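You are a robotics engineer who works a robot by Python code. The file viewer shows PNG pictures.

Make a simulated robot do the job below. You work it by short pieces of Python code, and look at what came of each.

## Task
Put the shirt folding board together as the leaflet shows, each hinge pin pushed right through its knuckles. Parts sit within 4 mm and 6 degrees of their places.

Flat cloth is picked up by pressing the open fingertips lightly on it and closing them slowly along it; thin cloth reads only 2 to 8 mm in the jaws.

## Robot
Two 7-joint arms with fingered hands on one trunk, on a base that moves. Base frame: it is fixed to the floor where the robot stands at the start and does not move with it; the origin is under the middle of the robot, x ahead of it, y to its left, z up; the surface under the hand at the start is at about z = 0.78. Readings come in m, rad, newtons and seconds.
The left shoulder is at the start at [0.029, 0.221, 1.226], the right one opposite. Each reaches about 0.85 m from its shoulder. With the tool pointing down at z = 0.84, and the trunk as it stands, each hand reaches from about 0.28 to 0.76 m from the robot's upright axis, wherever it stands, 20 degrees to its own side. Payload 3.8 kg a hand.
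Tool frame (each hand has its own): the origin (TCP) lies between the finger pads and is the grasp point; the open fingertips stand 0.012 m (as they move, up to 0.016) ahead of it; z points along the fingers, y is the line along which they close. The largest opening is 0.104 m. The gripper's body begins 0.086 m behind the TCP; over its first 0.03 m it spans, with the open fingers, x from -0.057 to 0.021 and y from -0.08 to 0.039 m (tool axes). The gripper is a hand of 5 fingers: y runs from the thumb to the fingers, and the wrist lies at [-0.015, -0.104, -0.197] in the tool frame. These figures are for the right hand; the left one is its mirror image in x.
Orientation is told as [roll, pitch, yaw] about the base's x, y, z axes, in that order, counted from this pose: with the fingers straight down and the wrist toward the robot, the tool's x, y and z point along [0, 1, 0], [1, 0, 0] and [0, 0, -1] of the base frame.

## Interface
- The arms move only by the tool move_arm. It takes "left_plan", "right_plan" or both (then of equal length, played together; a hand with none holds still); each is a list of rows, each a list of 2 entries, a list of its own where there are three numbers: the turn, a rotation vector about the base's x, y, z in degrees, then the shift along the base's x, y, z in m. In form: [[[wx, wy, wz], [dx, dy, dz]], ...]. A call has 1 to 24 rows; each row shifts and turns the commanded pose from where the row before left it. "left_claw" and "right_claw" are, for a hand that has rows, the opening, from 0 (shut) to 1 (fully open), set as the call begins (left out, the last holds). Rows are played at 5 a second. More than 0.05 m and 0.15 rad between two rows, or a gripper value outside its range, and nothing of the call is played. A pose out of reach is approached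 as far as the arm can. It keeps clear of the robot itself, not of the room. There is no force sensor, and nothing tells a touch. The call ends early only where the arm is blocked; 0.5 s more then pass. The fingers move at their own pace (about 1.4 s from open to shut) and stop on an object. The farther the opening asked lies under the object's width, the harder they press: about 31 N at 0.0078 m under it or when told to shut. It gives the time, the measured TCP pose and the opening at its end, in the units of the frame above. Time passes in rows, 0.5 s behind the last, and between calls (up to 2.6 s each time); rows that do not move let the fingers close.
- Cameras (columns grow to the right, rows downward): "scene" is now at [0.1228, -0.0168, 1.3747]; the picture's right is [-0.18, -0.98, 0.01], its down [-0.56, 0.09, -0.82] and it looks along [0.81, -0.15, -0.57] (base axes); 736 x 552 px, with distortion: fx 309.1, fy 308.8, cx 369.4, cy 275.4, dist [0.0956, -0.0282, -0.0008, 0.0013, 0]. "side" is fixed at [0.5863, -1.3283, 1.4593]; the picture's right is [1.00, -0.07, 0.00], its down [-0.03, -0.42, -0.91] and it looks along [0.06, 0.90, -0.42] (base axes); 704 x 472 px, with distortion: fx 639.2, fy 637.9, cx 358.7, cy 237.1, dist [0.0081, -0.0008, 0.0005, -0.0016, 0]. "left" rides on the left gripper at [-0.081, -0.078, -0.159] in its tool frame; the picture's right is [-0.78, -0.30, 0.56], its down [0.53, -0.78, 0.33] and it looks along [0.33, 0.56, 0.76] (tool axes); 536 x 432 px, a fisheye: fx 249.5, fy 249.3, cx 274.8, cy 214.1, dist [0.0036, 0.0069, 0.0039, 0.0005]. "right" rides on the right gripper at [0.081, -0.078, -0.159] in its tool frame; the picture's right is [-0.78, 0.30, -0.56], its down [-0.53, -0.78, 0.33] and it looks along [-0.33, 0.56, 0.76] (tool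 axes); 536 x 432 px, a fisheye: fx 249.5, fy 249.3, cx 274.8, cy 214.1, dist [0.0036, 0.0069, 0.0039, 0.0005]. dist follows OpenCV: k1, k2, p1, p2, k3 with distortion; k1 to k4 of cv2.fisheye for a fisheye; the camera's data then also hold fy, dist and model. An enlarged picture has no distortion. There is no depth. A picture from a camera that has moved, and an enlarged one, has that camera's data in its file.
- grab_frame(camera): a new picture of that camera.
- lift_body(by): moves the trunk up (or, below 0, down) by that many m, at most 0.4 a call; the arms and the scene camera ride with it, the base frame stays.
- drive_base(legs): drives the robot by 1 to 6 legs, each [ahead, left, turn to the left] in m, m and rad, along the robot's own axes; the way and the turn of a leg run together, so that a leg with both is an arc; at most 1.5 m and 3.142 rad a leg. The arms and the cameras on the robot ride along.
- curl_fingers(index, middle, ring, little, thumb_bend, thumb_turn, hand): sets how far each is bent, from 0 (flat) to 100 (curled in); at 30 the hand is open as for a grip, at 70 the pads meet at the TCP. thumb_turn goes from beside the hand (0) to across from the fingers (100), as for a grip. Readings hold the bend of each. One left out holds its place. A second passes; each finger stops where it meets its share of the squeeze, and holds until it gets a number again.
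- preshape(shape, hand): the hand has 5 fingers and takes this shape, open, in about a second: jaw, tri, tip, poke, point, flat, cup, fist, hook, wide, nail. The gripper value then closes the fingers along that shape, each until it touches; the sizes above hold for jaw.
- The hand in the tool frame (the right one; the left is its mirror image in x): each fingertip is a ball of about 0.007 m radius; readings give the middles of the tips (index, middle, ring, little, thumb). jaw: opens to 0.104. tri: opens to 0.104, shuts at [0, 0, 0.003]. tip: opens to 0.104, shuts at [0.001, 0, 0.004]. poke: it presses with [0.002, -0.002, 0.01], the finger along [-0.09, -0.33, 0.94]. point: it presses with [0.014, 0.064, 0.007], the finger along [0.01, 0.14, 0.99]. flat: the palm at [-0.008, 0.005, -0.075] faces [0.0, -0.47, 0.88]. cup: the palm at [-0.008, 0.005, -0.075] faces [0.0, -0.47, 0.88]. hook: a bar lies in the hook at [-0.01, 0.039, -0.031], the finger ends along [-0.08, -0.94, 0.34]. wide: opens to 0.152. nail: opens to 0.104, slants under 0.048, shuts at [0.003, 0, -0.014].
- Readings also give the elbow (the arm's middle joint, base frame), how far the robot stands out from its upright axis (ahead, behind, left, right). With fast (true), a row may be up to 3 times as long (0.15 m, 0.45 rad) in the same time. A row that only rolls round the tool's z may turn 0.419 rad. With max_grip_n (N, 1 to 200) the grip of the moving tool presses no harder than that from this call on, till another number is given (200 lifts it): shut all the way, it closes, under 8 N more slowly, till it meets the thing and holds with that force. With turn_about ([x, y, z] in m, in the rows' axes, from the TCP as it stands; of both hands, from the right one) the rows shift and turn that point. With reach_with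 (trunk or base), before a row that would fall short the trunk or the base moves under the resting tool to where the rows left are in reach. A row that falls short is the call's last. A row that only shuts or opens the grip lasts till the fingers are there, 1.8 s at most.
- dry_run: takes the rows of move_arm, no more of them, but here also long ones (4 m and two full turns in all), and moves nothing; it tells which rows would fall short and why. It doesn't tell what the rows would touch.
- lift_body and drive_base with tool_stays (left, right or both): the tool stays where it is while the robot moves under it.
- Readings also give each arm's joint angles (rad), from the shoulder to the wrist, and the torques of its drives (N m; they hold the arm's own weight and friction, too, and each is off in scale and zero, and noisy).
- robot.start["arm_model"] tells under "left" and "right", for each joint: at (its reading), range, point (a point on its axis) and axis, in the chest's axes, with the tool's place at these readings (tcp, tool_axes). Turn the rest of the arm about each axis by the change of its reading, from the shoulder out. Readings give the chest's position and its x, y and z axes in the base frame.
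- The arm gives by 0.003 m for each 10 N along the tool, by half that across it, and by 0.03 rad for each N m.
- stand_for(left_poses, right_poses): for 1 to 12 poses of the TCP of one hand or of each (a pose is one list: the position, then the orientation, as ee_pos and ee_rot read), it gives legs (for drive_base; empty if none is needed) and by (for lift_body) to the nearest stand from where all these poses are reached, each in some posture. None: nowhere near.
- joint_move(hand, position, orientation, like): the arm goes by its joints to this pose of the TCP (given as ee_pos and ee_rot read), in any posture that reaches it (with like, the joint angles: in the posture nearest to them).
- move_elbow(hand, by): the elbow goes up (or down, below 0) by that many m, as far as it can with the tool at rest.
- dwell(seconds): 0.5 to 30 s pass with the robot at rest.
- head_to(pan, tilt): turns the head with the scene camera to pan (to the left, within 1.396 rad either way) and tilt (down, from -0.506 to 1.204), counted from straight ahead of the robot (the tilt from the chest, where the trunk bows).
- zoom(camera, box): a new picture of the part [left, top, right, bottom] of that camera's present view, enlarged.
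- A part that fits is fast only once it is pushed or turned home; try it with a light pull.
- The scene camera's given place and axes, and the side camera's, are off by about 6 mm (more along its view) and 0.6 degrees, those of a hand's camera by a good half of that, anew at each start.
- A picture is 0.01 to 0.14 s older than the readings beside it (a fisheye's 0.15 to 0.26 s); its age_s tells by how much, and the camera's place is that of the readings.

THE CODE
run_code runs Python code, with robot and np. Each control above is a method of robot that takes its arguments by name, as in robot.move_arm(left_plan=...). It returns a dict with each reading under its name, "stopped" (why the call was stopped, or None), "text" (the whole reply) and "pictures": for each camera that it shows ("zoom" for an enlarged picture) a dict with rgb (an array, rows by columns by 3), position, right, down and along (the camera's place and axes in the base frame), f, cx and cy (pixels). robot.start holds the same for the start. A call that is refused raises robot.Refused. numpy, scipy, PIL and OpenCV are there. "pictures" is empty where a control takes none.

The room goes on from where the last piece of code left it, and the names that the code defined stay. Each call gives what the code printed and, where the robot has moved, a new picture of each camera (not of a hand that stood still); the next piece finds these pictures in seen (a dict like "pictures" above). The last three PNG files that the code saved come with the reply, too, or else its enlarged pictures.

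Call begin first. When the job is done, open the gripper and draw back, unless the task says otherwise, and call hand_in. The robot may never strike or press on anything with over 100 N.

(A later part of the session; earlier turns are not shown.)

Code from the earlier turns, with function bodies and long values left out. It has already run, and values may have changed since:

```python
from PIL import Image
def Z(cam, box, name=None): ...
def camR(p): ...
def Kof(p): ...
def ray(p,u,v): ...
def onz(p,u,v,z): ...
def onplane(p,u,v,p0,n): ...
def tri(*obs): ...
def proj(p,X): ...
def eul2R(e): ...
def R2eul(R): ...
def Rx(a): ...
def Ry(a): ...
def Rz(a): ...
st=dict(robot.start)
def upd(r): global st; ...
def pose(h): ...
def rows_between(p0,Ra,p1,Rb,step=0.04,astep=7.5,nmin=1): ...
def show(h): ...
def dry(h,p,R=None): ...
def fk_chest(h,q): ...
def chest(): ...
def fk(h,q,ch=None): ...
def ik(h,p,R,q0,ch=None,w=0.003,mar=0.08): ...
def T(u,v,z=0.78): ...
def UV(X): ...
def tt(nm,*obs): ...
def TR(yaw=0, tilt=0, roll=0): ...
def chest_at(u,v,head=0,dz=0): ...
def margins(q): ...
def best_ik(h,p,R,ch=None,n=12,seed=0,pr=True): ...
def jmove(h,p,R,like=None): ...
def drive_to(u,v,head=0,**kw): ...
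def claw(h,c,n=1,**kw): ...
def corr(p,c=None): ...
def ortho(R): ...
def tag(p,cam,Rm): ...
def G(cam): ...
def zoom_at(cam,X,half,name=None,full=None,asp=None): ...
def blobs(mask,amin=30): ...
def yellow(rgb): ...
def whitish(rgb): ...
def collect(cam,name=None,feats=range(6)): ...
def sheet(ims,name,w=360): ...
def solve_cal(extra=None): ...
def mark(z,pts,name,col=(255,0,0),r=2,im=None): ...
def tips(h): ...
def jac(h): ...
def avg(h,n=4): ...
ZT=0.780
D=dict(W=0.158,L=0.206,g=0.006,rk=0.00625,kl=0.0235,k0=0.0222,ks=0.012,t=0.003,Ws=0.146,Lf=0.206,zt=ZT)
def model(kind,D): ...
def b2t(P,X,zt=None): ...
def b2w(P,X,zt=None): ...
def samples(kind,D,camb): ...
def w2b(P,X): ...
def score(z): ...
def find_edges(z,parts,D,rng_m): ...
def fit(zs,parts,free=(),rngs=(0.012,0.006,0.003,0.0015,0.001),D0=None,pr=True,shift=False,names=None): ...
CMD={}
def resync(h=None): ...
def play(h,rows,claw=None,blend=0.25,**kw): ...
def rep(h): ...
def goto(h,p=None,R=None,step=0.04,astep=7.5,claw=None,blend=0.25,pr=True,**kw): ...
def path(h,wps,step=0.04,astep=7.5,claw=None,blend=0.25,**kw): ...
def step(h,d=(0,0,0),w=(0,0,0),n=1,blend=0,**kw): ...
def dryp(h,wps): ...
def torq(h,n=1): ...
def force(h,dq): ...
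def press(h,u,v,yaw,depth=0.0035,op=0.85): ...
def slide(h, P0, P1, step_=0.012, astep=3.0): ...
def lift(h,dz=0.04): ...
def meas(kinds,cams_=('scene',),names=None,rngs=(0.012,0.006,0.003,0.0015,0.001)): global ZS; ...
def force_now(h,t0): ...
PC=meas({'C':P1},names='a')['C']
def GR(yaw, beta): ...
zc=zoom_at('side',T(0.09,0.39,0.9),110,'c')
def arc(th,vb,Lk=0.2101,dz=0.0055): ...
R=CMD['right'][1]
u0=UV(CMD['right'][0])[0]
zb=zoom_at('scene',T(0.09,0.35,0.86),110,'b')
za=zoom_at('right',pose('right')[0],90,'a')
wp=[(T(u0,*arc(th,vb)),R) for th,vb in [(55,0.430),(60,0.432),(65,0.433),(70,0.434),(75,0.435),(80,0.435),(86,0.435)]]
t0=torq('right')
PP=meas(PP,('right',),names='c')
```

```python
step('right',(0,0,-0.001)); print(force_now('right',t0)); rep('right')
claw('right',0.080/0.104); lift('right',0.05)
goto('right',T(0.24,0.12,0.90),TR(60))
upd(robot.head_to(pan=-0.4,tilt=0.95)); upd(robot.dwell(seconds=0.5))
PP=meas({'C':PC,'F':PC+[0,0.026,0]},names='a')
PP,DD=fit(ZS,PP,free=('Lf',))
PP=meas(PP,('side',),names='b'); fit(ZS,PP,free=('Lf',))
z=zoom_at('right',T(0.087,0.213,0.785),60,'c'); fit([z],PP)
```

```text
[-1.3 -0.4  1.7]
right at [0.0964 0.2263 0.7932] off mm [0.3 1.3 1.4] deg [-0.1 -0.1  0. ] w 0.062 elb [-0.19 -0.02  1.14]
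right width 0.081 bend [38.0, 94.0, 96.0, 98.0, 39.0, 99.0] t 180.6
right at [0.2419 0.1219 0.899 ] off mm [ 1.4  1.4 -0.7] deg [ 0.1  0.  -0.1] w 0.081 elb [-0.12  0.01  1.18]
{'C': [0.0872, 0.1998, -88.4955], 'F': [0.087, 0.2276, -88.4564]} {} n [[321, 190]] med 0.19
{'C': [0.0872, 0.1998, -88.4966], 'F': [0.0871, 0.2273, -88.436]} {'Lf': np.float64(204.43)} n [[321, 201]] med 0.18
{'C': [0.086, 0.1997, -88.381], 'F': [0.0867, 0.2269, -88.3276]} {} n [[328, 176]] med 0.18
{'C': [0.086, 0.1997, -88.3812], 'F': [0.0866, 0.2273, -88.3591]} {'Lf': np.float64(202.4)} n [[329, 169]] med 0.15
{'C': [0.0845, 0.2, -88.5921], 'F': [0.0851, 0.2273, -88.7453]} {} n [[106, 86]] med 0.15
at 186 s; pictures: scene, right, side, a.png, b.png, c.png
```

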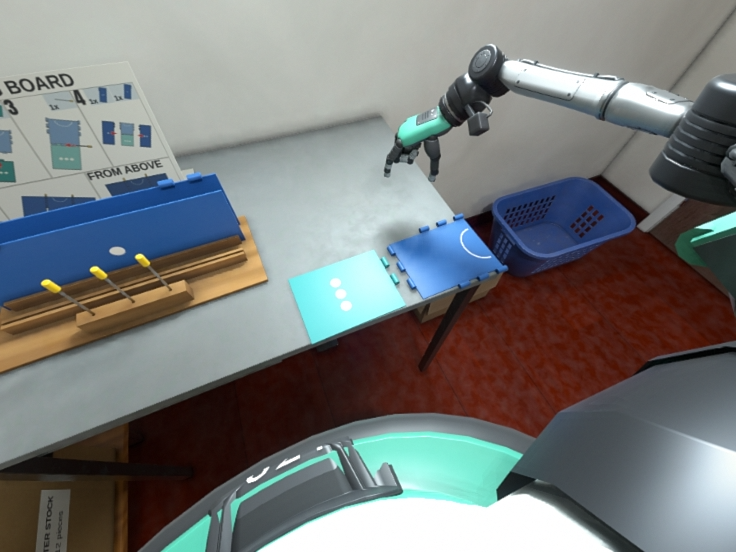

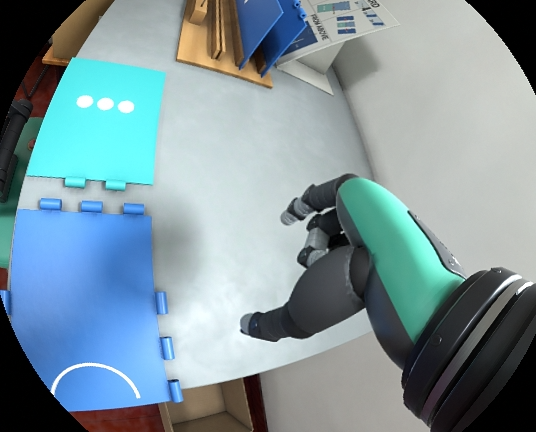

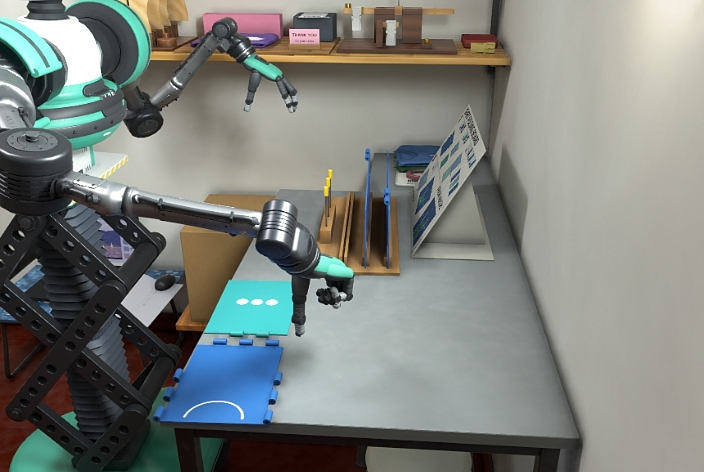

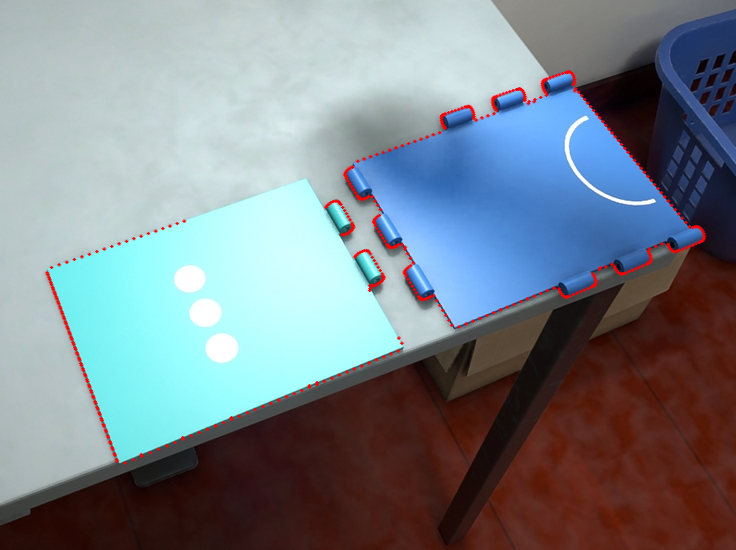

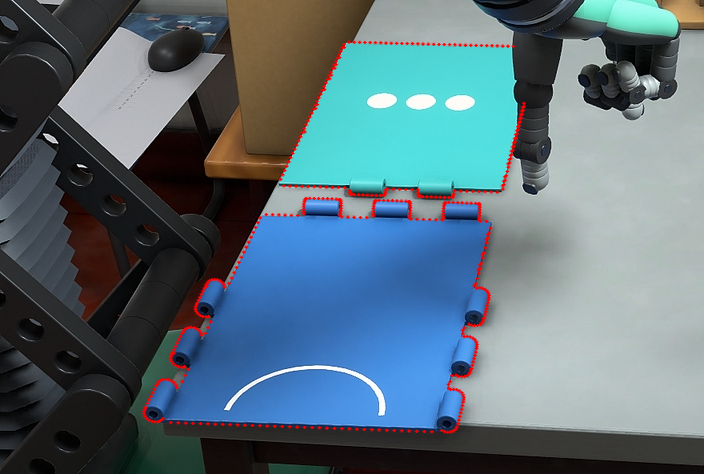

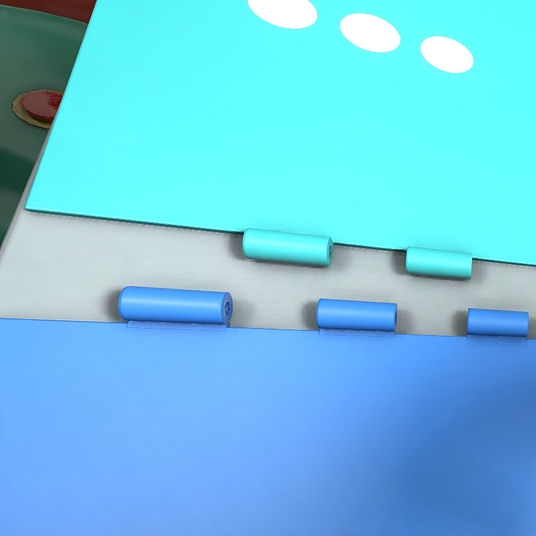

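```python
def rel(Pa,Pb):
    # pose of b in a's board frame: x (right), y (to neck) in mm, angle in deg
    d=Rz(-Pa[2])@np.array([Pb[0]-Pa[0],Pb[1]-Pa[1],0]); return np.array([-d[1]*1000,d[0]*1000,Pb[2]-Pa[2]]).round(2)
def kgrip(h,P,bxy,yaw,op=0.080,n=15,z=0.7925):
    gp=b2t(P,[bxy[0],bxy[1],0])[0]; R=TR(yaw)
    goto(h,T(gp[0],gp[1],max(0.84,CMD[h][0][2]-0.03)),R,claw=op/0.104,pr=False); goto(h,T(gp[0],gp[1],0.808),R,step=0.02,pr=False); claw(h,op/0.104); t0=torq(h)
    goto(h,T(gp[0],gp[1],z),R,step=0.005,blend=0); f=force_now(h,t0); print(f)
    if f[2]>4.5: raise RuntimeError('touch on the way down')
    claw(h,0.0,max_grip_n=n); claw(h,0.0)
PC=np.array([0.0862,0.2000,-88.5]); PF=np.array([0.0868,0.2273,-88.5])
kgrip('right',PC,(-0.0854,0.12635),180+PC[2])
def hinge_view(PP,X,half=70,name='a',cam='right',rngs=(0.004,0.002,0.001,0.001)):
    z=zoom_at(cam,X,half); PP=fit([z],PP,rngs=rngs,names=None); Image.fromarray(z['rgb']).save(name+'.png'); ks=list(PP)
    for k in ks[1:]: print('  rel',k,rel(PP[ks[0]],PP[k]))
    return PP
PP=hinge_view({'C':PC,'F':PF},T(0.087,0.21,0.785),80)
tg=PP['F']+np.r_[(Rz(PP['F'][2])@[0.016,0,0])[:2],0]
slide('right',PP['C'],tg,step_=0.004)
PP=hinge_view({'C':tg,'F':PP['F']},T(0.087,0.22,0.785),80)
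meas(PP,('side',),'b')
```

```text
right width 0.081 bend [38.0, 93.0, 95.0, 96.0, 39.0, 99.0] t 189.2
right at [0.1753 0.0773 0.7929] off mm [0.4 1.4 0.4] deg [-0.1  0.1 -0. ] w 0.081 elb [-0.09  0.06  1.12]
[0.3 0.1 0.7]
right width 0.0677 bend [45.0, 97.0, 99.0, 100.0, 44.0, 100.0] t 192.1
right width 0.0677 bend [45.0, 100.0, 100.0, 100.0, 44.0, 100.0] t 192.7
{'C': [0.0833, 0.1992, -88.1264], 'F': [0.0843, 0.2272, -88.5517]} {} n [[124, 169]] med 0.13
  rel F [ -1.91 -27.87  -0.43]
right at [0.1755 0.087  0.7928] off mm [ 0.2 -0.2  0.3] deg [-0.1  0.1 -0. ] w 0.0676 elb [-0.1   0.06  1.13]
{'C': [0.0812, 0.2083, -87.3388], 'F': [0.0843, 0.2278, -88.4526]} {} n [[122, 170]] med 0.14
  rel F [ -3.99 -19.37  -1.11]
{'C': [0.0825, 0.2095, -87.3351], 'F': [0.0867, 0.2264, -88.6291]} {} n [[252, 115]] med 0.23
at 194 s; pictures: scene, right, side, a.png, b.png
```

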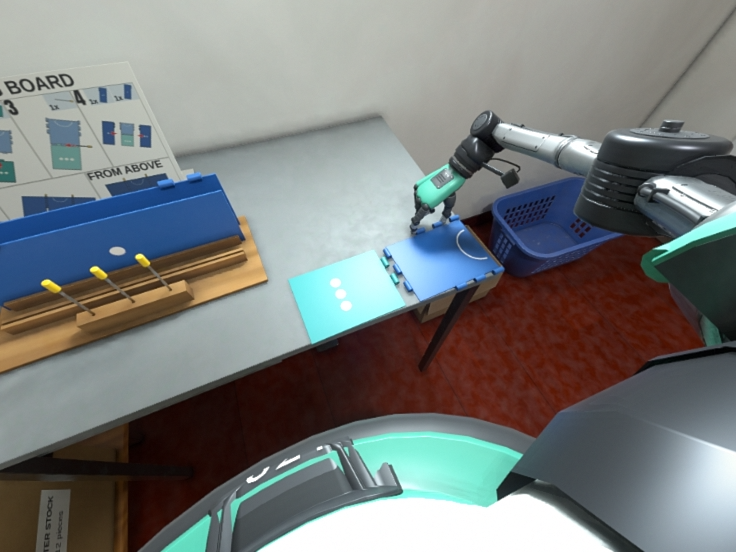

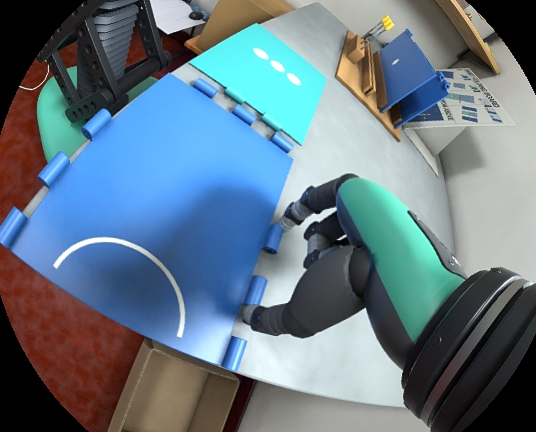

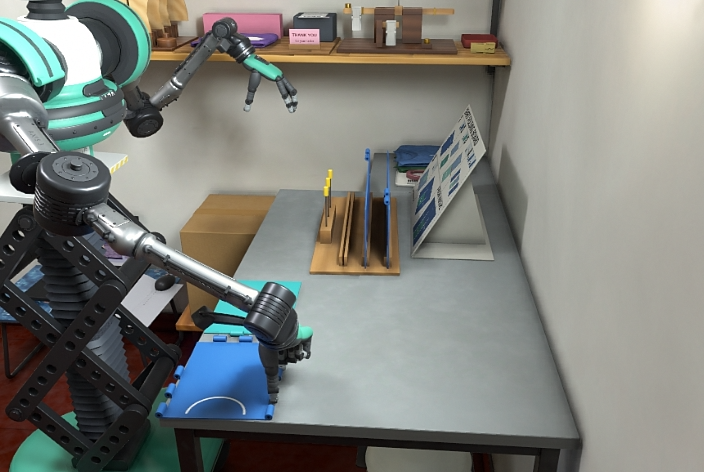

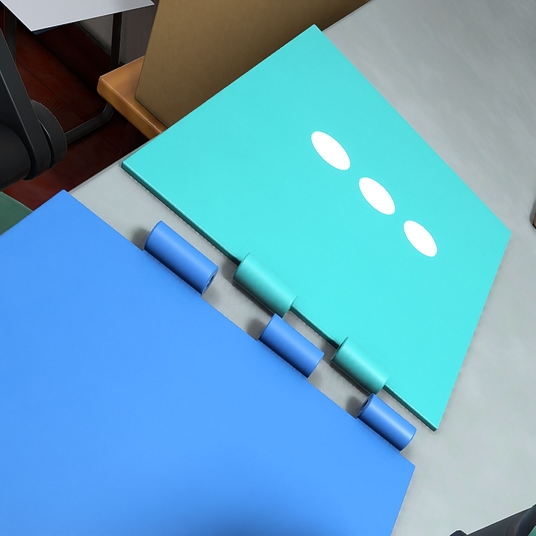

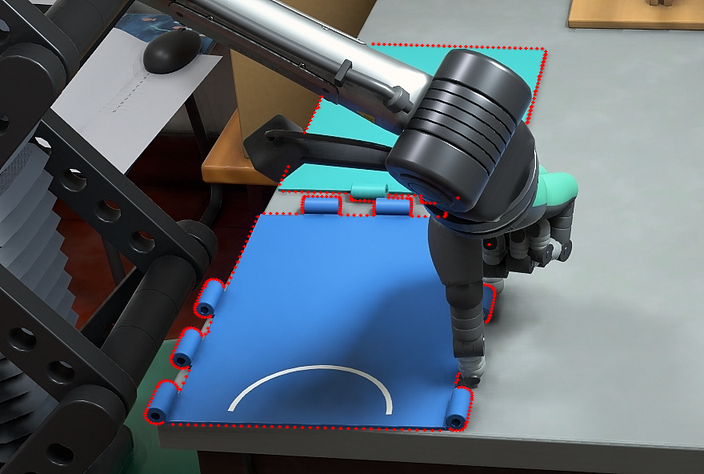

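```python
def off(P,x=0,y=0,a=0): 
    d=Rz(P[2])@[y,-x,0]; return np.array([P[0]+d[0],P[1]+d[1],P[2]+a])
for gap in [0.016,0.0145,0.013]:
    tg=off(PP['F'],y=gap); slide('right',PP['C'],tg,step_=0.004)
    PP=hinge_view({'C':tg,'F':PP['F']},T(0.087,0.22,0.785),80)
meas(PP,('side',),'b')
```

```text
right at [0.1779 0.0904 0.7934] off mm [1.4 1.5 0.9] deg [-0.1  0.1  0.2] w 0.0305 elb [-0.1   0.06  1.13]
{'C': [0.0876, 0.2129, -80.8018], 'F': [0.0818, 0.2303, -88.3997]} {} n [[21, 163]] med 0.13
  rel F [  2.93 -18.09  -7.6 ]
right at [0.1536 0.0825 0.7928] off mm [-0.4  1.4  0.3] deg [-0.1  0.  -0.2] w 0.0 elb [-0.14  0.02  1.14]
{'C': [0.0857, 0.2117, -83.9794], 'F': [0.0831, 0.2305, -88.706]} {} n [[24, 148]] med 0.12
  rel F [  0.56 -18.99  -4.73]
right at [0.1411 0.0829 0.7939] off mm [0.4 1.1 1.4] deg [-0.2  0.1 -0. ] w 0.0 elb [-0.16 -0.    1.14]
{'C': [0.0839, 0.214, -85.5208], 'F': [0.0835, 0.2319, -88.5991]} {} n [[69, 136]] med 0.15
  rel F [ -1.03 -17.88  -3.08]
{'C': [0.085, 0.215, -85.3474], 'F': [0.0856, 0.2305, -88.2119]} {} n [[76, 107]] med 0.18
at 199 s; pictures: scene, right, side, a.png, b.png
```

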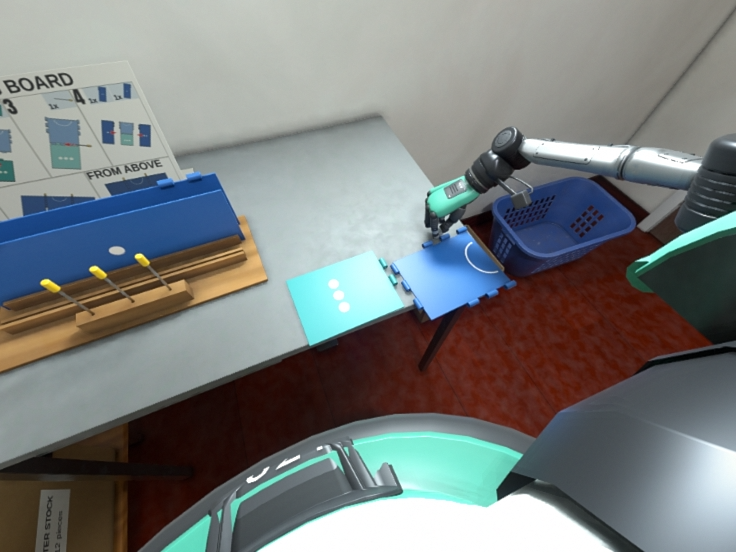

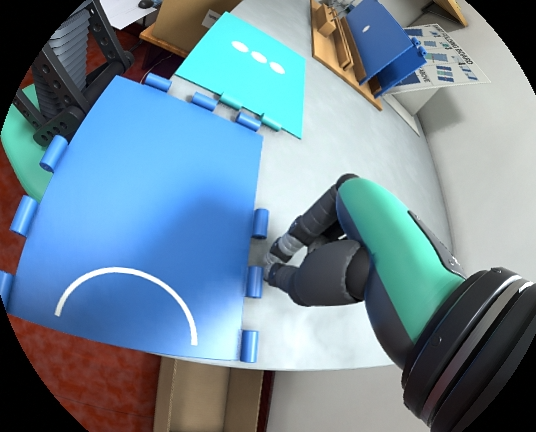

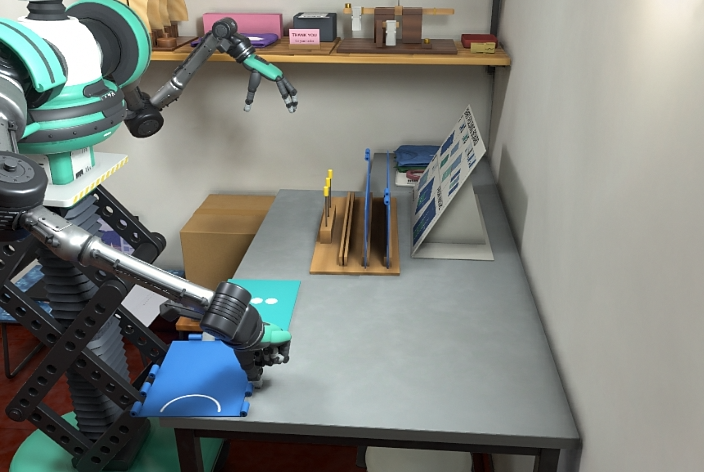

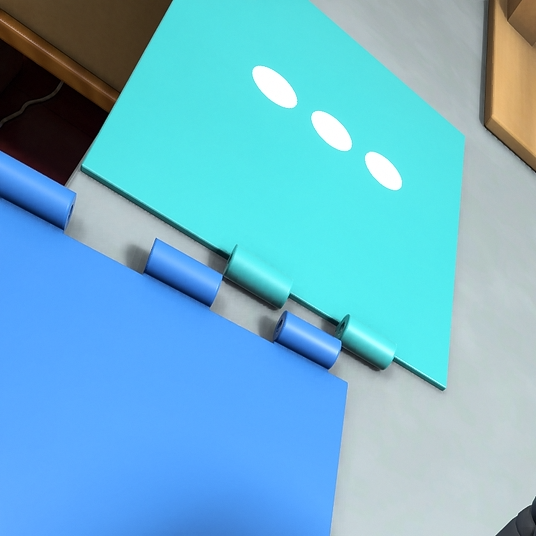

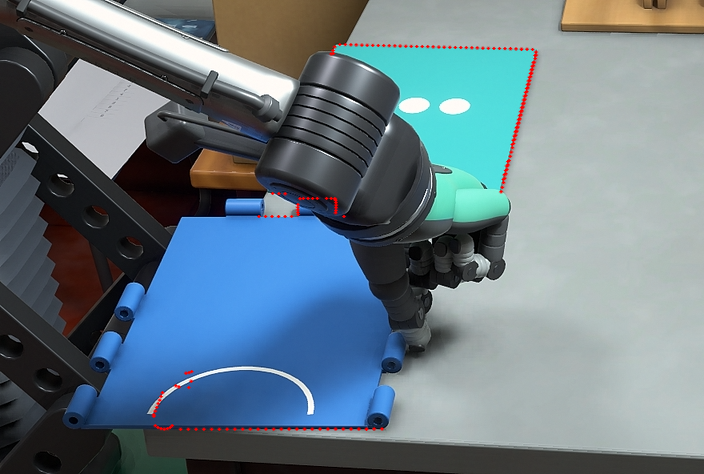

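```python
step('right',(0.004,0,0)); lift('right',0.05); claw('right',0.080/0.104)
goto('right',T(0.24,0.12,0.90),TR(60)); upd(robot.dwell(seconds=0.5))
PP=meas({'C':(0.055,0.215,-88),'F':(0.086,0.231,-88.5)},names='a',rngs=(0.02,0.012,0.006,0.003,0.0015,0.001))
PP=meas(PP,('side',),names='b')
z=zoom_at('right',T(0.16,0.10,0.785),60,'c')
```

```text
right width 0.0781 bend [39.0, 93.0, 95.0, 96.0, 40.0, 99.0] t 202.8
right at [0.2403 0.1193 0.8984] off mm [ 0.2 -0.5 -1.2] deg [ 0.2 -0.  -0.1] w 0.0781 elb [-0.12  0.02  1.17]
{'C': [0.038, 0.2117, -85.9847], 'F': [0.0854, 0.2324, -88.2328]} {} n [[339, 190]] med 0.21
{'C': [0.037, 0.2114, -85.8915], 'F': [0.0851, 0.2319, -88.1543]} {} n [[322, 155]] med 0.24
at 205 s; pictures: scene, right, side, a.png, b.png, c.png
```

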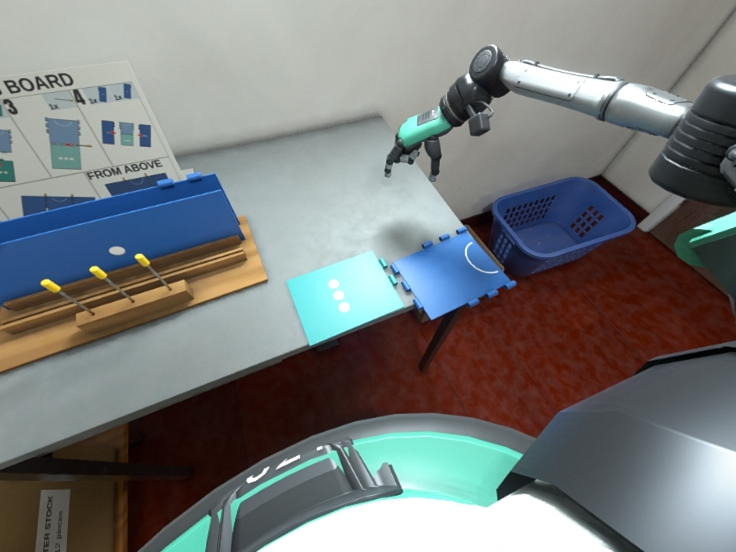

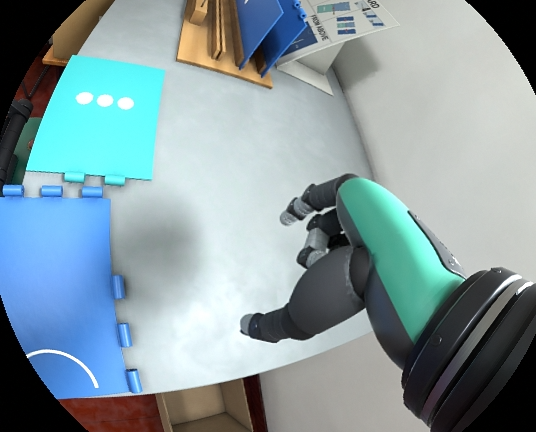

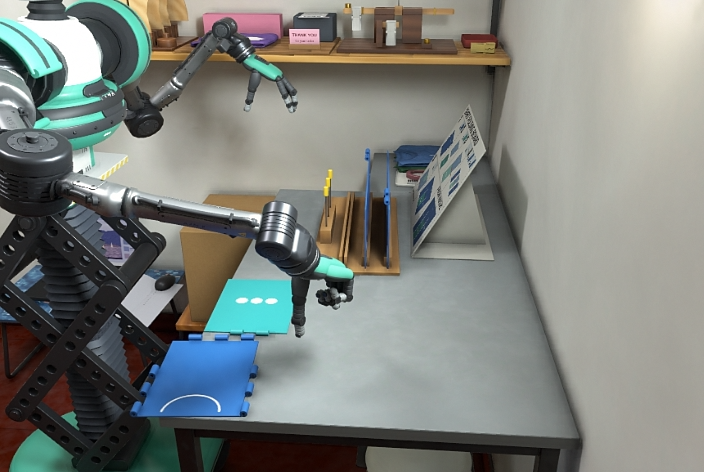

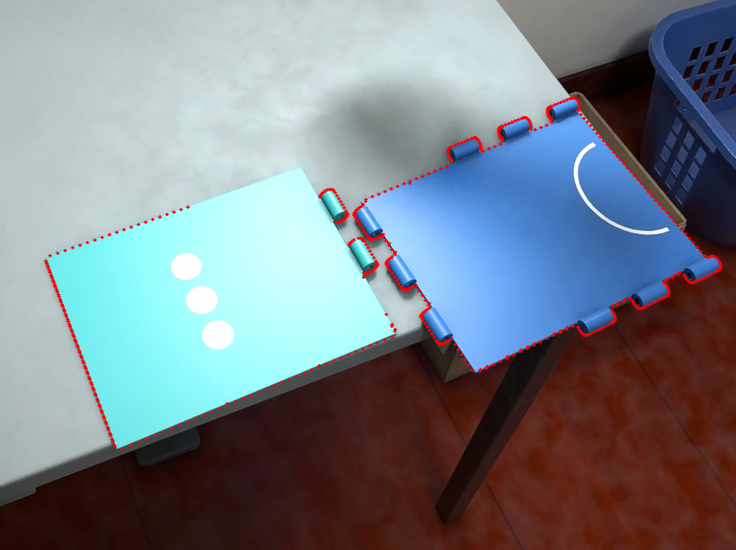

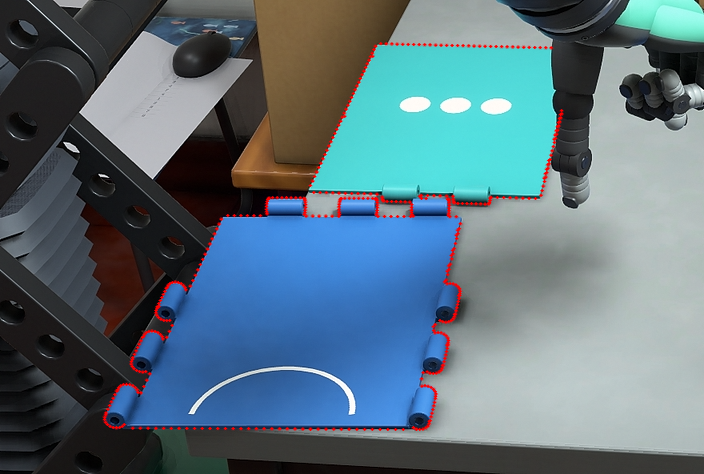

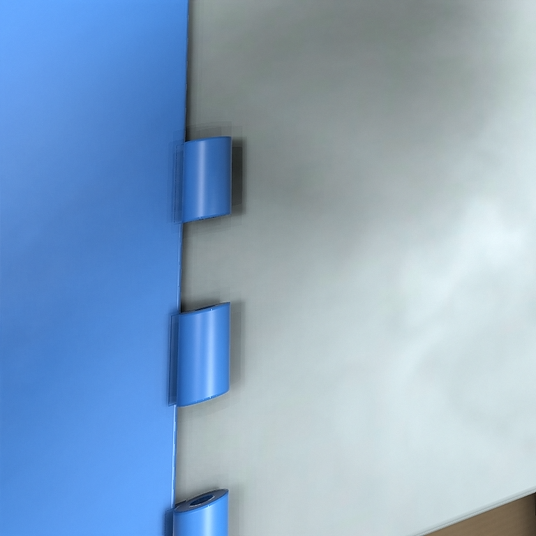

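```python
FITN={}
_fit=fit
def fit(zs,parts,free=(),**kw):
    out=_fit(zs,parts,free,**kw); P,Dd=out if free else (out,kw.get('D0') or D)
    ed=[find_edges(z,P,Dd,0.0008) for z in zs]
    for k in P: FITN[k]=sum(len(e[k][0]) for e in ed)
    return out
def kgrip(h,PP,kind,bxy,flip,op=0.080,n=15,z=0.7912,half=110):
    P=PP[kind]; gp=b2t(P,[bxy[0],bxy[1],0])[0]; R=TR(P[2]+flip)
    goto(h,T(gp[0],gp[1],max(0.84,CMD[h][0][2]-0.03)),R,claw=op/0.104,pr=False); goto(h,T(gp[0],gp[1],0.808),R,step=0.02,pr=False); claw(h,op/0.104)
    zz=zoom_at(h,T(gp[0],gp[1],0.785),half); PP=fit([zz],PP,rngs=(0.005,0.003,0.0015,0.001)); P=PP[kind]
    g2=b2t(P,[bxy[0],bxy[1],0])[0]; print('regrip shift mm',((g2-gp)*1000).round(1),FITN)
    if FITN[kind]<40 or np.linalg.norm(g2-gp)>0.006: raise RuntimeError('bad fit')
    R=TR(P[2]+flip); pm=pose(h)[0]; dd=T(g2[0],g2[1],0)-pm; dd[2]=0
    p=CMD[h][0]+dd; p[2]=0.800; goto(h,p,R,step=0.005,blend=0,pr=False); t0=torq(h)
    p[2]=z; goto(h,p,R,step=0.004,blend=0); f=force_now(h,t0); print(f)
    if f[2]>5: raise RuntimeError('touch on the way down')
    claw(h,0.0,max_grip_n=n); claw(h,0.0); global GW; GW=st[h+'_gripper_width']; return PP
def gslide(h,P0,P1,maxd=1,**kw):
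    if np.hypot(*(np.array(P1[:2])-P0[:2]))>maxd: raise RuntimeError('step too large')
    slide(h,P0,P1,**kw)
    if st[h+'_gripper_width']<GW-0.004: raise RuntimeError('grip lost')
PP={'C':np.array([0.0372,0.2115,-85.95]),'F':np.array([0.0852,0.2322,-88.2])}
PP=kgrip('right',PP,'C',(-0.08485,0.17435),180)
print(st['right_fingertips'])
z=zoom_at('right',pose('right')[0],70,'a')
z=zoom_at('scene',pose('right')[0],62,'b')
```

```text
right width 0.0781 bend [39.0, 93.0, 95.0, 96.0, 40.0, 99.0] t 207.5
{'C': [0.0338, 0.2106, -86.1024], 'F': [0.0852, 0.2322, -88.2]} {} n [[121, 0]] med 0.06
regrip shift mm [-3.8 -1.1  0. ] {'C': 121, 'F': 0}
right at [0.129  0.0426 0.7932] off mm [-0.8  0.2  2. ] deg [0.3 0.2 0. ] w 0.0781 elb [-0.13  0.02  1.13]
[-0.8 -0.5  3.5]
right width 0.0675 bend [45.0, 93.0, 95.0, 96.0, 42.0, 100.0] t 210.2
right width 0.0643 bend [45.0, 98.0, 99.0, 100.0, 44.0, 100.0] t 210.9
[[0.0, 0.039, 0.0039], [-0.0072, -0.0039, -0.0543], [-0.0249, -0.0074, -0.0618], [-0.0358, -0.007, -0.0665], [-0.0001, -0.0427, 0.0034]]
at 211 s; pictures: scene, right, side, a.png, b.png
```

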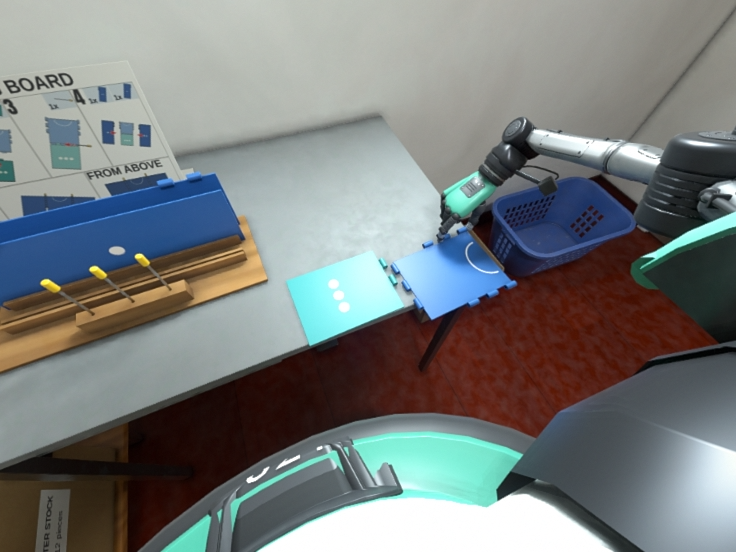

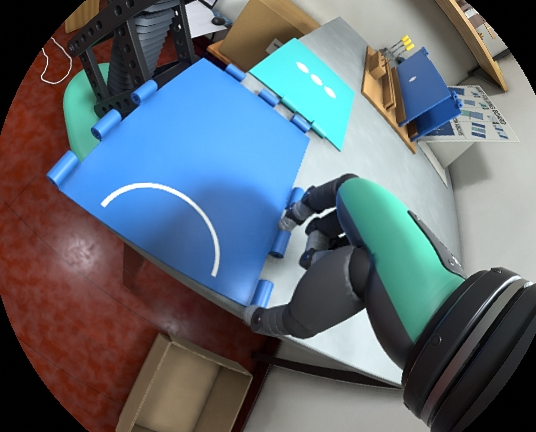

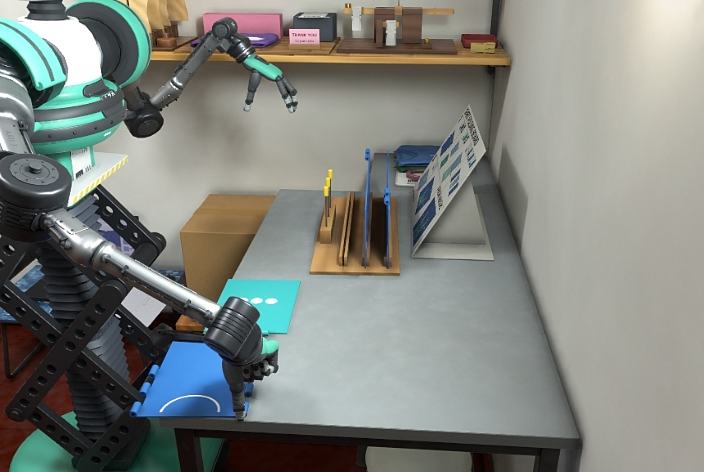

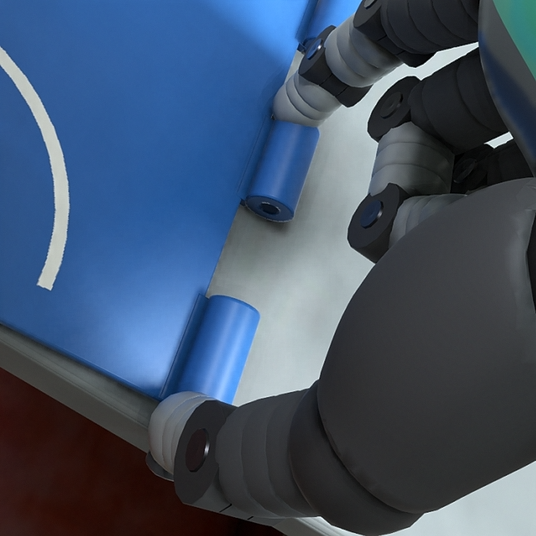

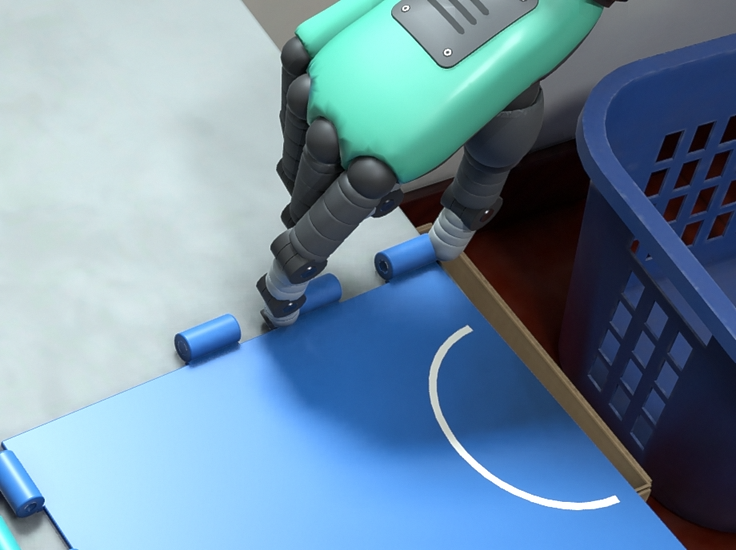

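```python
step('right',(0,0,0.001))
z=zoom_at('right',T(0.05,0.12,0.785),150); fit([z],{'C':PP['C']},free=('zt',),rngs=(0.004,0.002,0.001,0.001)); rep('right')
PP=meas({'C':(0.0372,0.2115,-85.95),'F':(0.0852,0.2322,-88.2)},rngs=(0.005,0.003,0.0015,0.001))
tg=off(PP['F'],y=0.022); tg[2]=PP['F'][2]
mid=off(PP['C'],y=0.004); gslide('right',PP['C'],mid,step_=0.004); gslide('right',mid,tg,step_=0.006)
PP=meas({'C':tg,'F':PP['F']},rngs=(0.008,0.005,0.003,0.0015,0.001),names='a'); print(rel(PP['C'],PP['F']),FITN)
z=zoom_at('right',T(0.09,0.15,0.785),130,'b'); P2,_=fit([z],PP,free=('zt',),rngs=(0.004,0.002,0.001,0.001)); print(rel(P2['C'],P2['F']),FITN)
```

```text
{'C': [0.0329, 0.2096, -86.3341]} {'zt': np.float64(781.32)} n [[420]] med 0.61
right at [0.1288 0.0429 0.7934] off mm [-1.   0.4  1.2] deg [-0.2 -0.2  0.2] w 0.0643 elb [-0.14  0.02  1.13]
{'C': [0.0379, 0.211, -86.1379], 'F': [0.0853, 0.2324, -88.2381]} {} n [[306, 189]] med 0.2
right at [0.1288 0.0394 0.7938] off mm [-1.3  0.9  1.6] deg [-0.2 -0.2  0.2] w 0.0644 elb [-0.13  0.02  1.13]
!! ['right hand out of reach, approached as far as the arm can: row 7 (row 7: the arm is stretched; short by 0.003 m and 0.0 rad)'] None
Traceback (most recent call last):
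  File "code47", line 22, in gslide
    slide(h,P0,P1,**kw)
    ~~~~~^^^^^^^^^^^^^^
  File "code26", line 54, in slide
    return goto(h,T(*X1),Rz(da)@R,step=step_,astep=astep,blend=0)
  File "code26", line 27, in goto
    r=play(h,rows_between(p0,Ra,p,R,step,astep),claw,blend,**kw)
  File "code26", line 17, in play
    print('!!',bad,r.get('stopped')); resync(h); raise RuntimeError('move ended short')
                                                 ^^^^^^^^^^^^^^^^^^^^^^^^^^^^^^^^^^^^^^
RuntimeError: move ended short
at 214 s; pictures: scene, right, side, 444_zoom.png, 446_zoom.png
```

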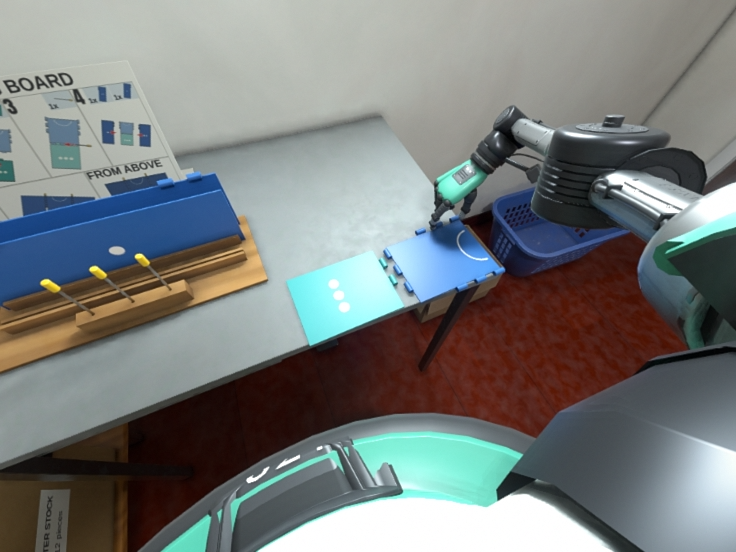

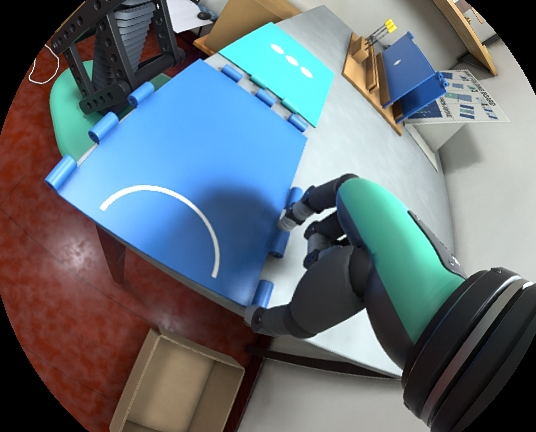

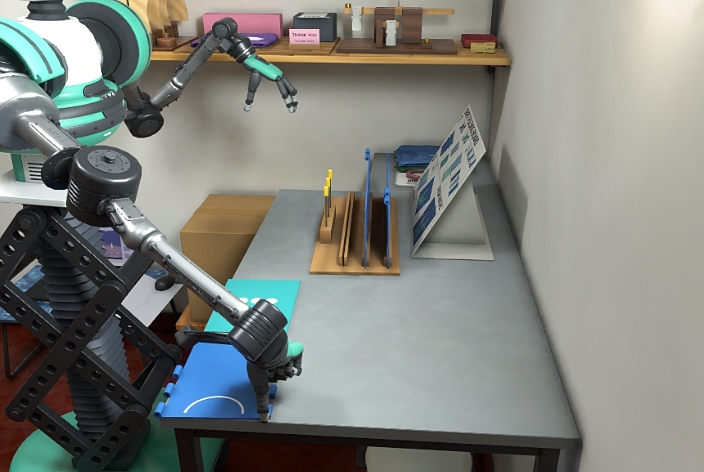

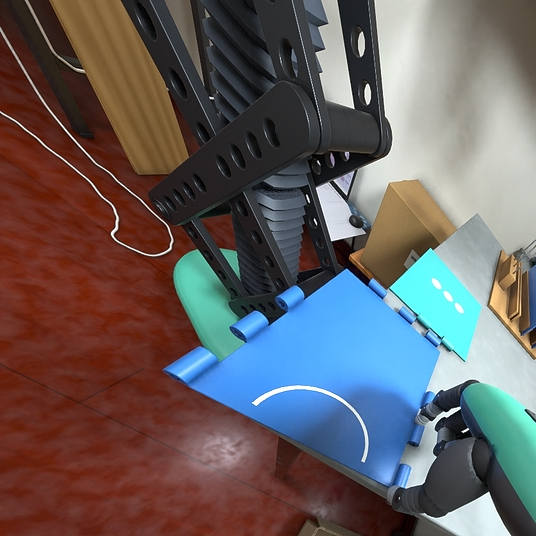

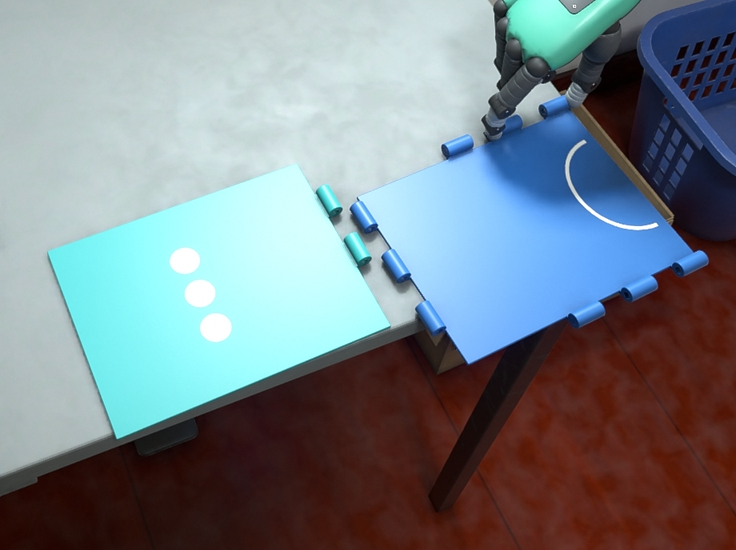

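```python
p0=pose('right')[0]; print(UV(p0))
upd(robot.lift_body(by=-0.07,tool_stays='right')); resync(); rep('right'); show('right')
upd(robot.head_to(pan=-0.4,tilt=0.9)); upd(robot.dwell(seconds=0.5))
PP=meas({'C':(0.082,0.209,-88.0),'F':PP['F']},rngs=(0.008,0.005,0.003,0.0015,0.001),names='a'); print(rel(PP['C'],PP['F']),FITN)
P2=hinge_view(PP,T(0.087,0.22,0.785),70,'b',rngs=(0.006,0.004,0.002,0.001))
```

```text
[0.1678 0.0412 0.7925]
right at [0.1697 0.0406 0.7936] off mm [0. 0. 0.] deg [0. 0. 0.] w 0.0647 elb [-0.06  0.12  1.12]
right pos [ 0.5047 -0.5094  0.7936] rot [-0.2 -0.1 83.8] w 0.0647 q [1.154, 0.527, -1.361, 0.04, 2.129, -1.552, -2.262] elb [0.2909, -0.3998, 1.1205]
{'C': [0.0835, 0.2111, -88.1411], 'F': [0.0854, 0.2324, -88.2272]} {} n [[305, 187]] med 0.17
[ -2.57 -21.18  -0.09] {'C': 303, 'F': 190}
{'C': [0.0803, 0.2102, -88.0341], 'F': [0.0827, 0.2322, -88.3023]} {} n [[118, 165]] med 0.14
  rel F [ -3.21 -21.93  -0.27]
at 216 s; pictures: scene, left, side, a.png, b.png
```

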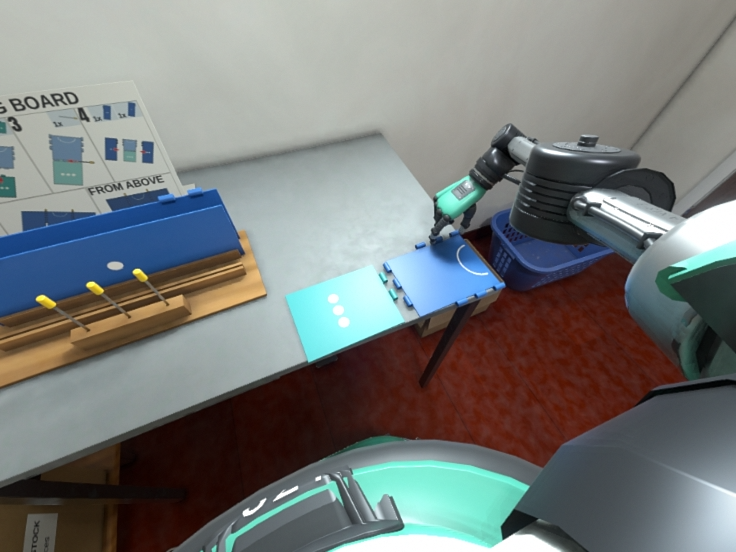

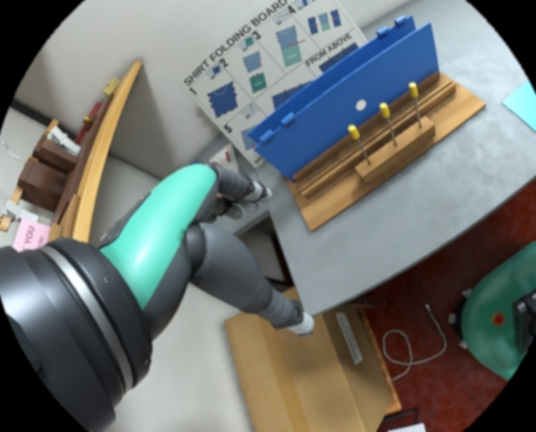

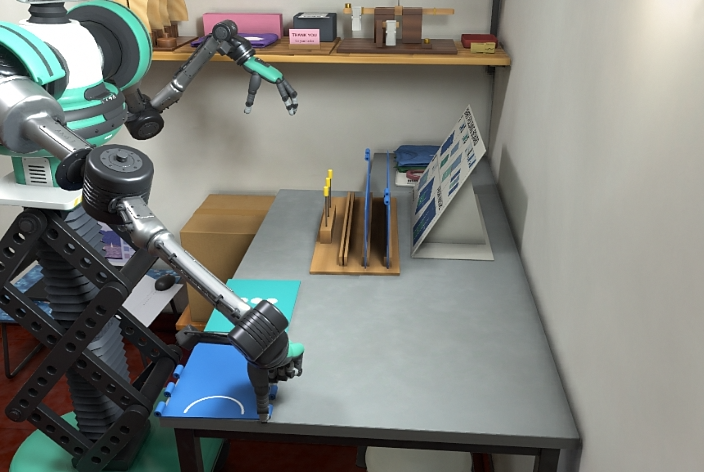

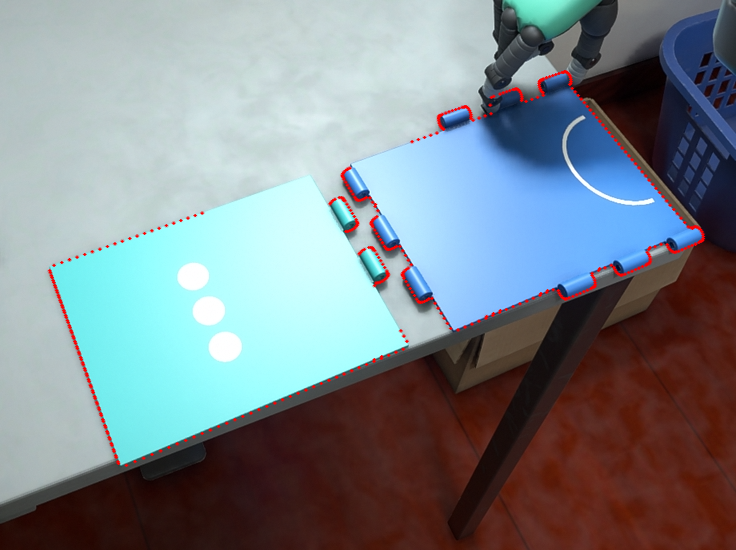

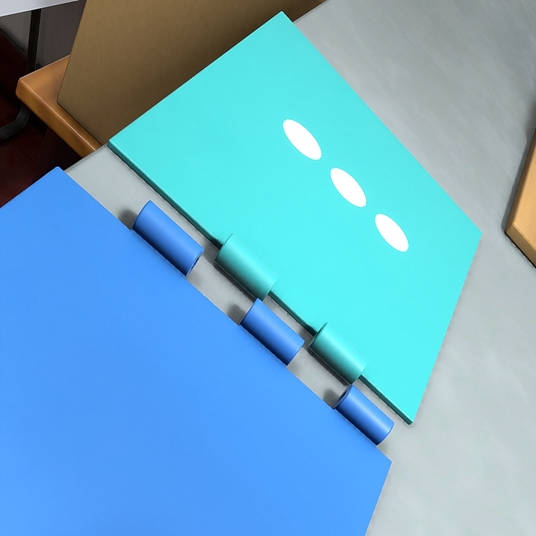

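```python
claw('right',0.080/0.104); goto('right',CMD['right'][0]+[0,0,0.02],step=0.005,blend=0)
goto('right',T(0.12,0.10,0.90),TR(60)); show('right'); print(st['chest position'])
drive_to(-0.335,0.27); resync(); upd(robot.lift_body(by=-0.03)); resync()
upd(robot.head_to(pan=-0.05,tilt=0.95)); upd(robot.dwell(seconds=0.5)); rep('right'); rep('left'); show('right')
goto('right',T(0.19,0.0,0.88),TR(85))
PP=meas(PP,rngs=(0.008,0.005,0.003,0.0015,0.001),names='a'); print(rel(PP['C'],PP['F']),FITN)
meas(PP,('side',))
```

```text
right width 0.0785 bend [39.0, 93.0, 96.0, 97.0, 39.0, 99.0] t 217.8
!! ['right hand out of reach, approached as far as the arm can: row 2 (row 2: joint 4 at its end (1 is at the shoulder); short by 0.005 m and 0.0 rad)'] None
Traceback (most recent call last):
  File "code50", line 2, in <module>
    claw('right',0.080/0.104); goto('right',CMD['right'][0]+[0,0,0.02],step=0.005,blend=0)
                               ~~~~^^^^^^^^^^^^^^^^^^^^^^^^^^^^^^^^^^^^^^^^^^^^^^^^^^^^^^^
  File "code26", line 27, in goto
    r=play(h,rows_between(p0,Ra,p,R,step,astep),claw,blend,**kw)
  File "code26", line 17, in play
    print('!!',bad,r.get('stopped')); resync(h); raise RuntimeError('move ended short')
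                                                 ^^^^^^^^^^^^^^^^^^^^^^^^^^^^^^^^^^^^^^
RuntimeError: move ended short
at 219 s; pictures: scene, right, side
```

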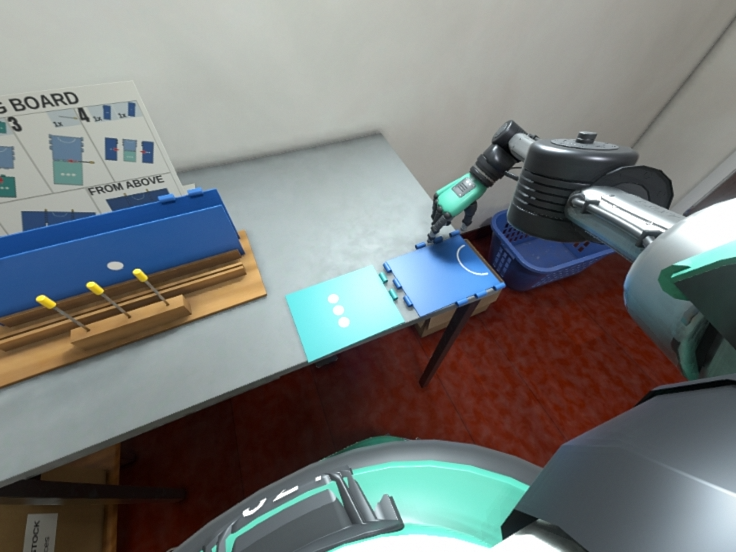

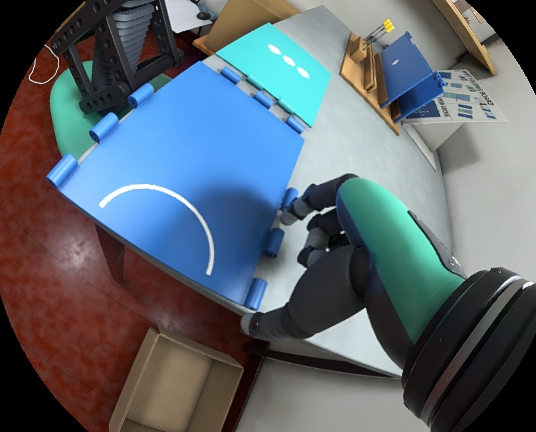

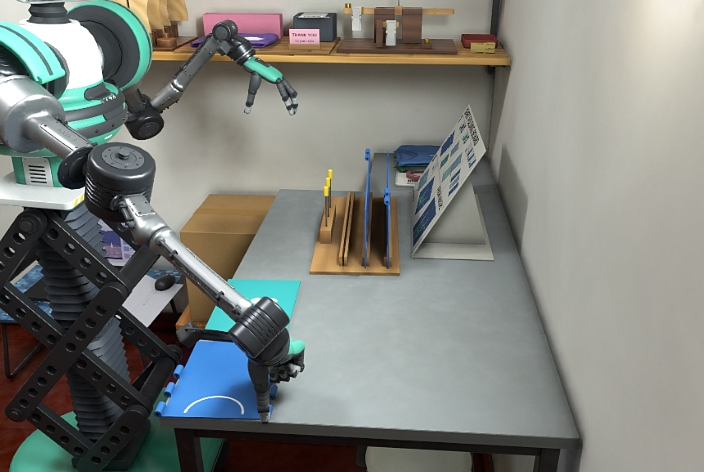

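```python
show('right')
r=upd(robot.lift_body(by=0.10)); resync(); rep('right'); show('right'); print(st['chest position'],st['trunk travel left (down, up)'])
```

```text
right pos [ 0.5059 -0.5121  0.7982] rot [-0.2 -0.1 83.8] w 0.0785 q [1.166, 0.518, -1.361, 0.019, 2.122, -1.566, -2.265] elb [0.2968, -0.3984, 1.1201]
right at [0.1763 0.0392 0.9224] off mm [0. 0. 0.] deg [0. 0. 0.] w 0.0785 elb [-0.08  0.1   1.24]
right pos [ 0.5111 -0.5117  0.9224] rot [-2.4  0.2 83.7] w 0.0785 q [1.117, 0.599, -1.187, 0.188, 1.967, -1.534, -2.187] elb [0.2669, -0.417, 1.2352]
[0.0498, -0.019, 1.34] [-0.41, 0.047]
at 220 s; pictures: scene, right, left, side
```

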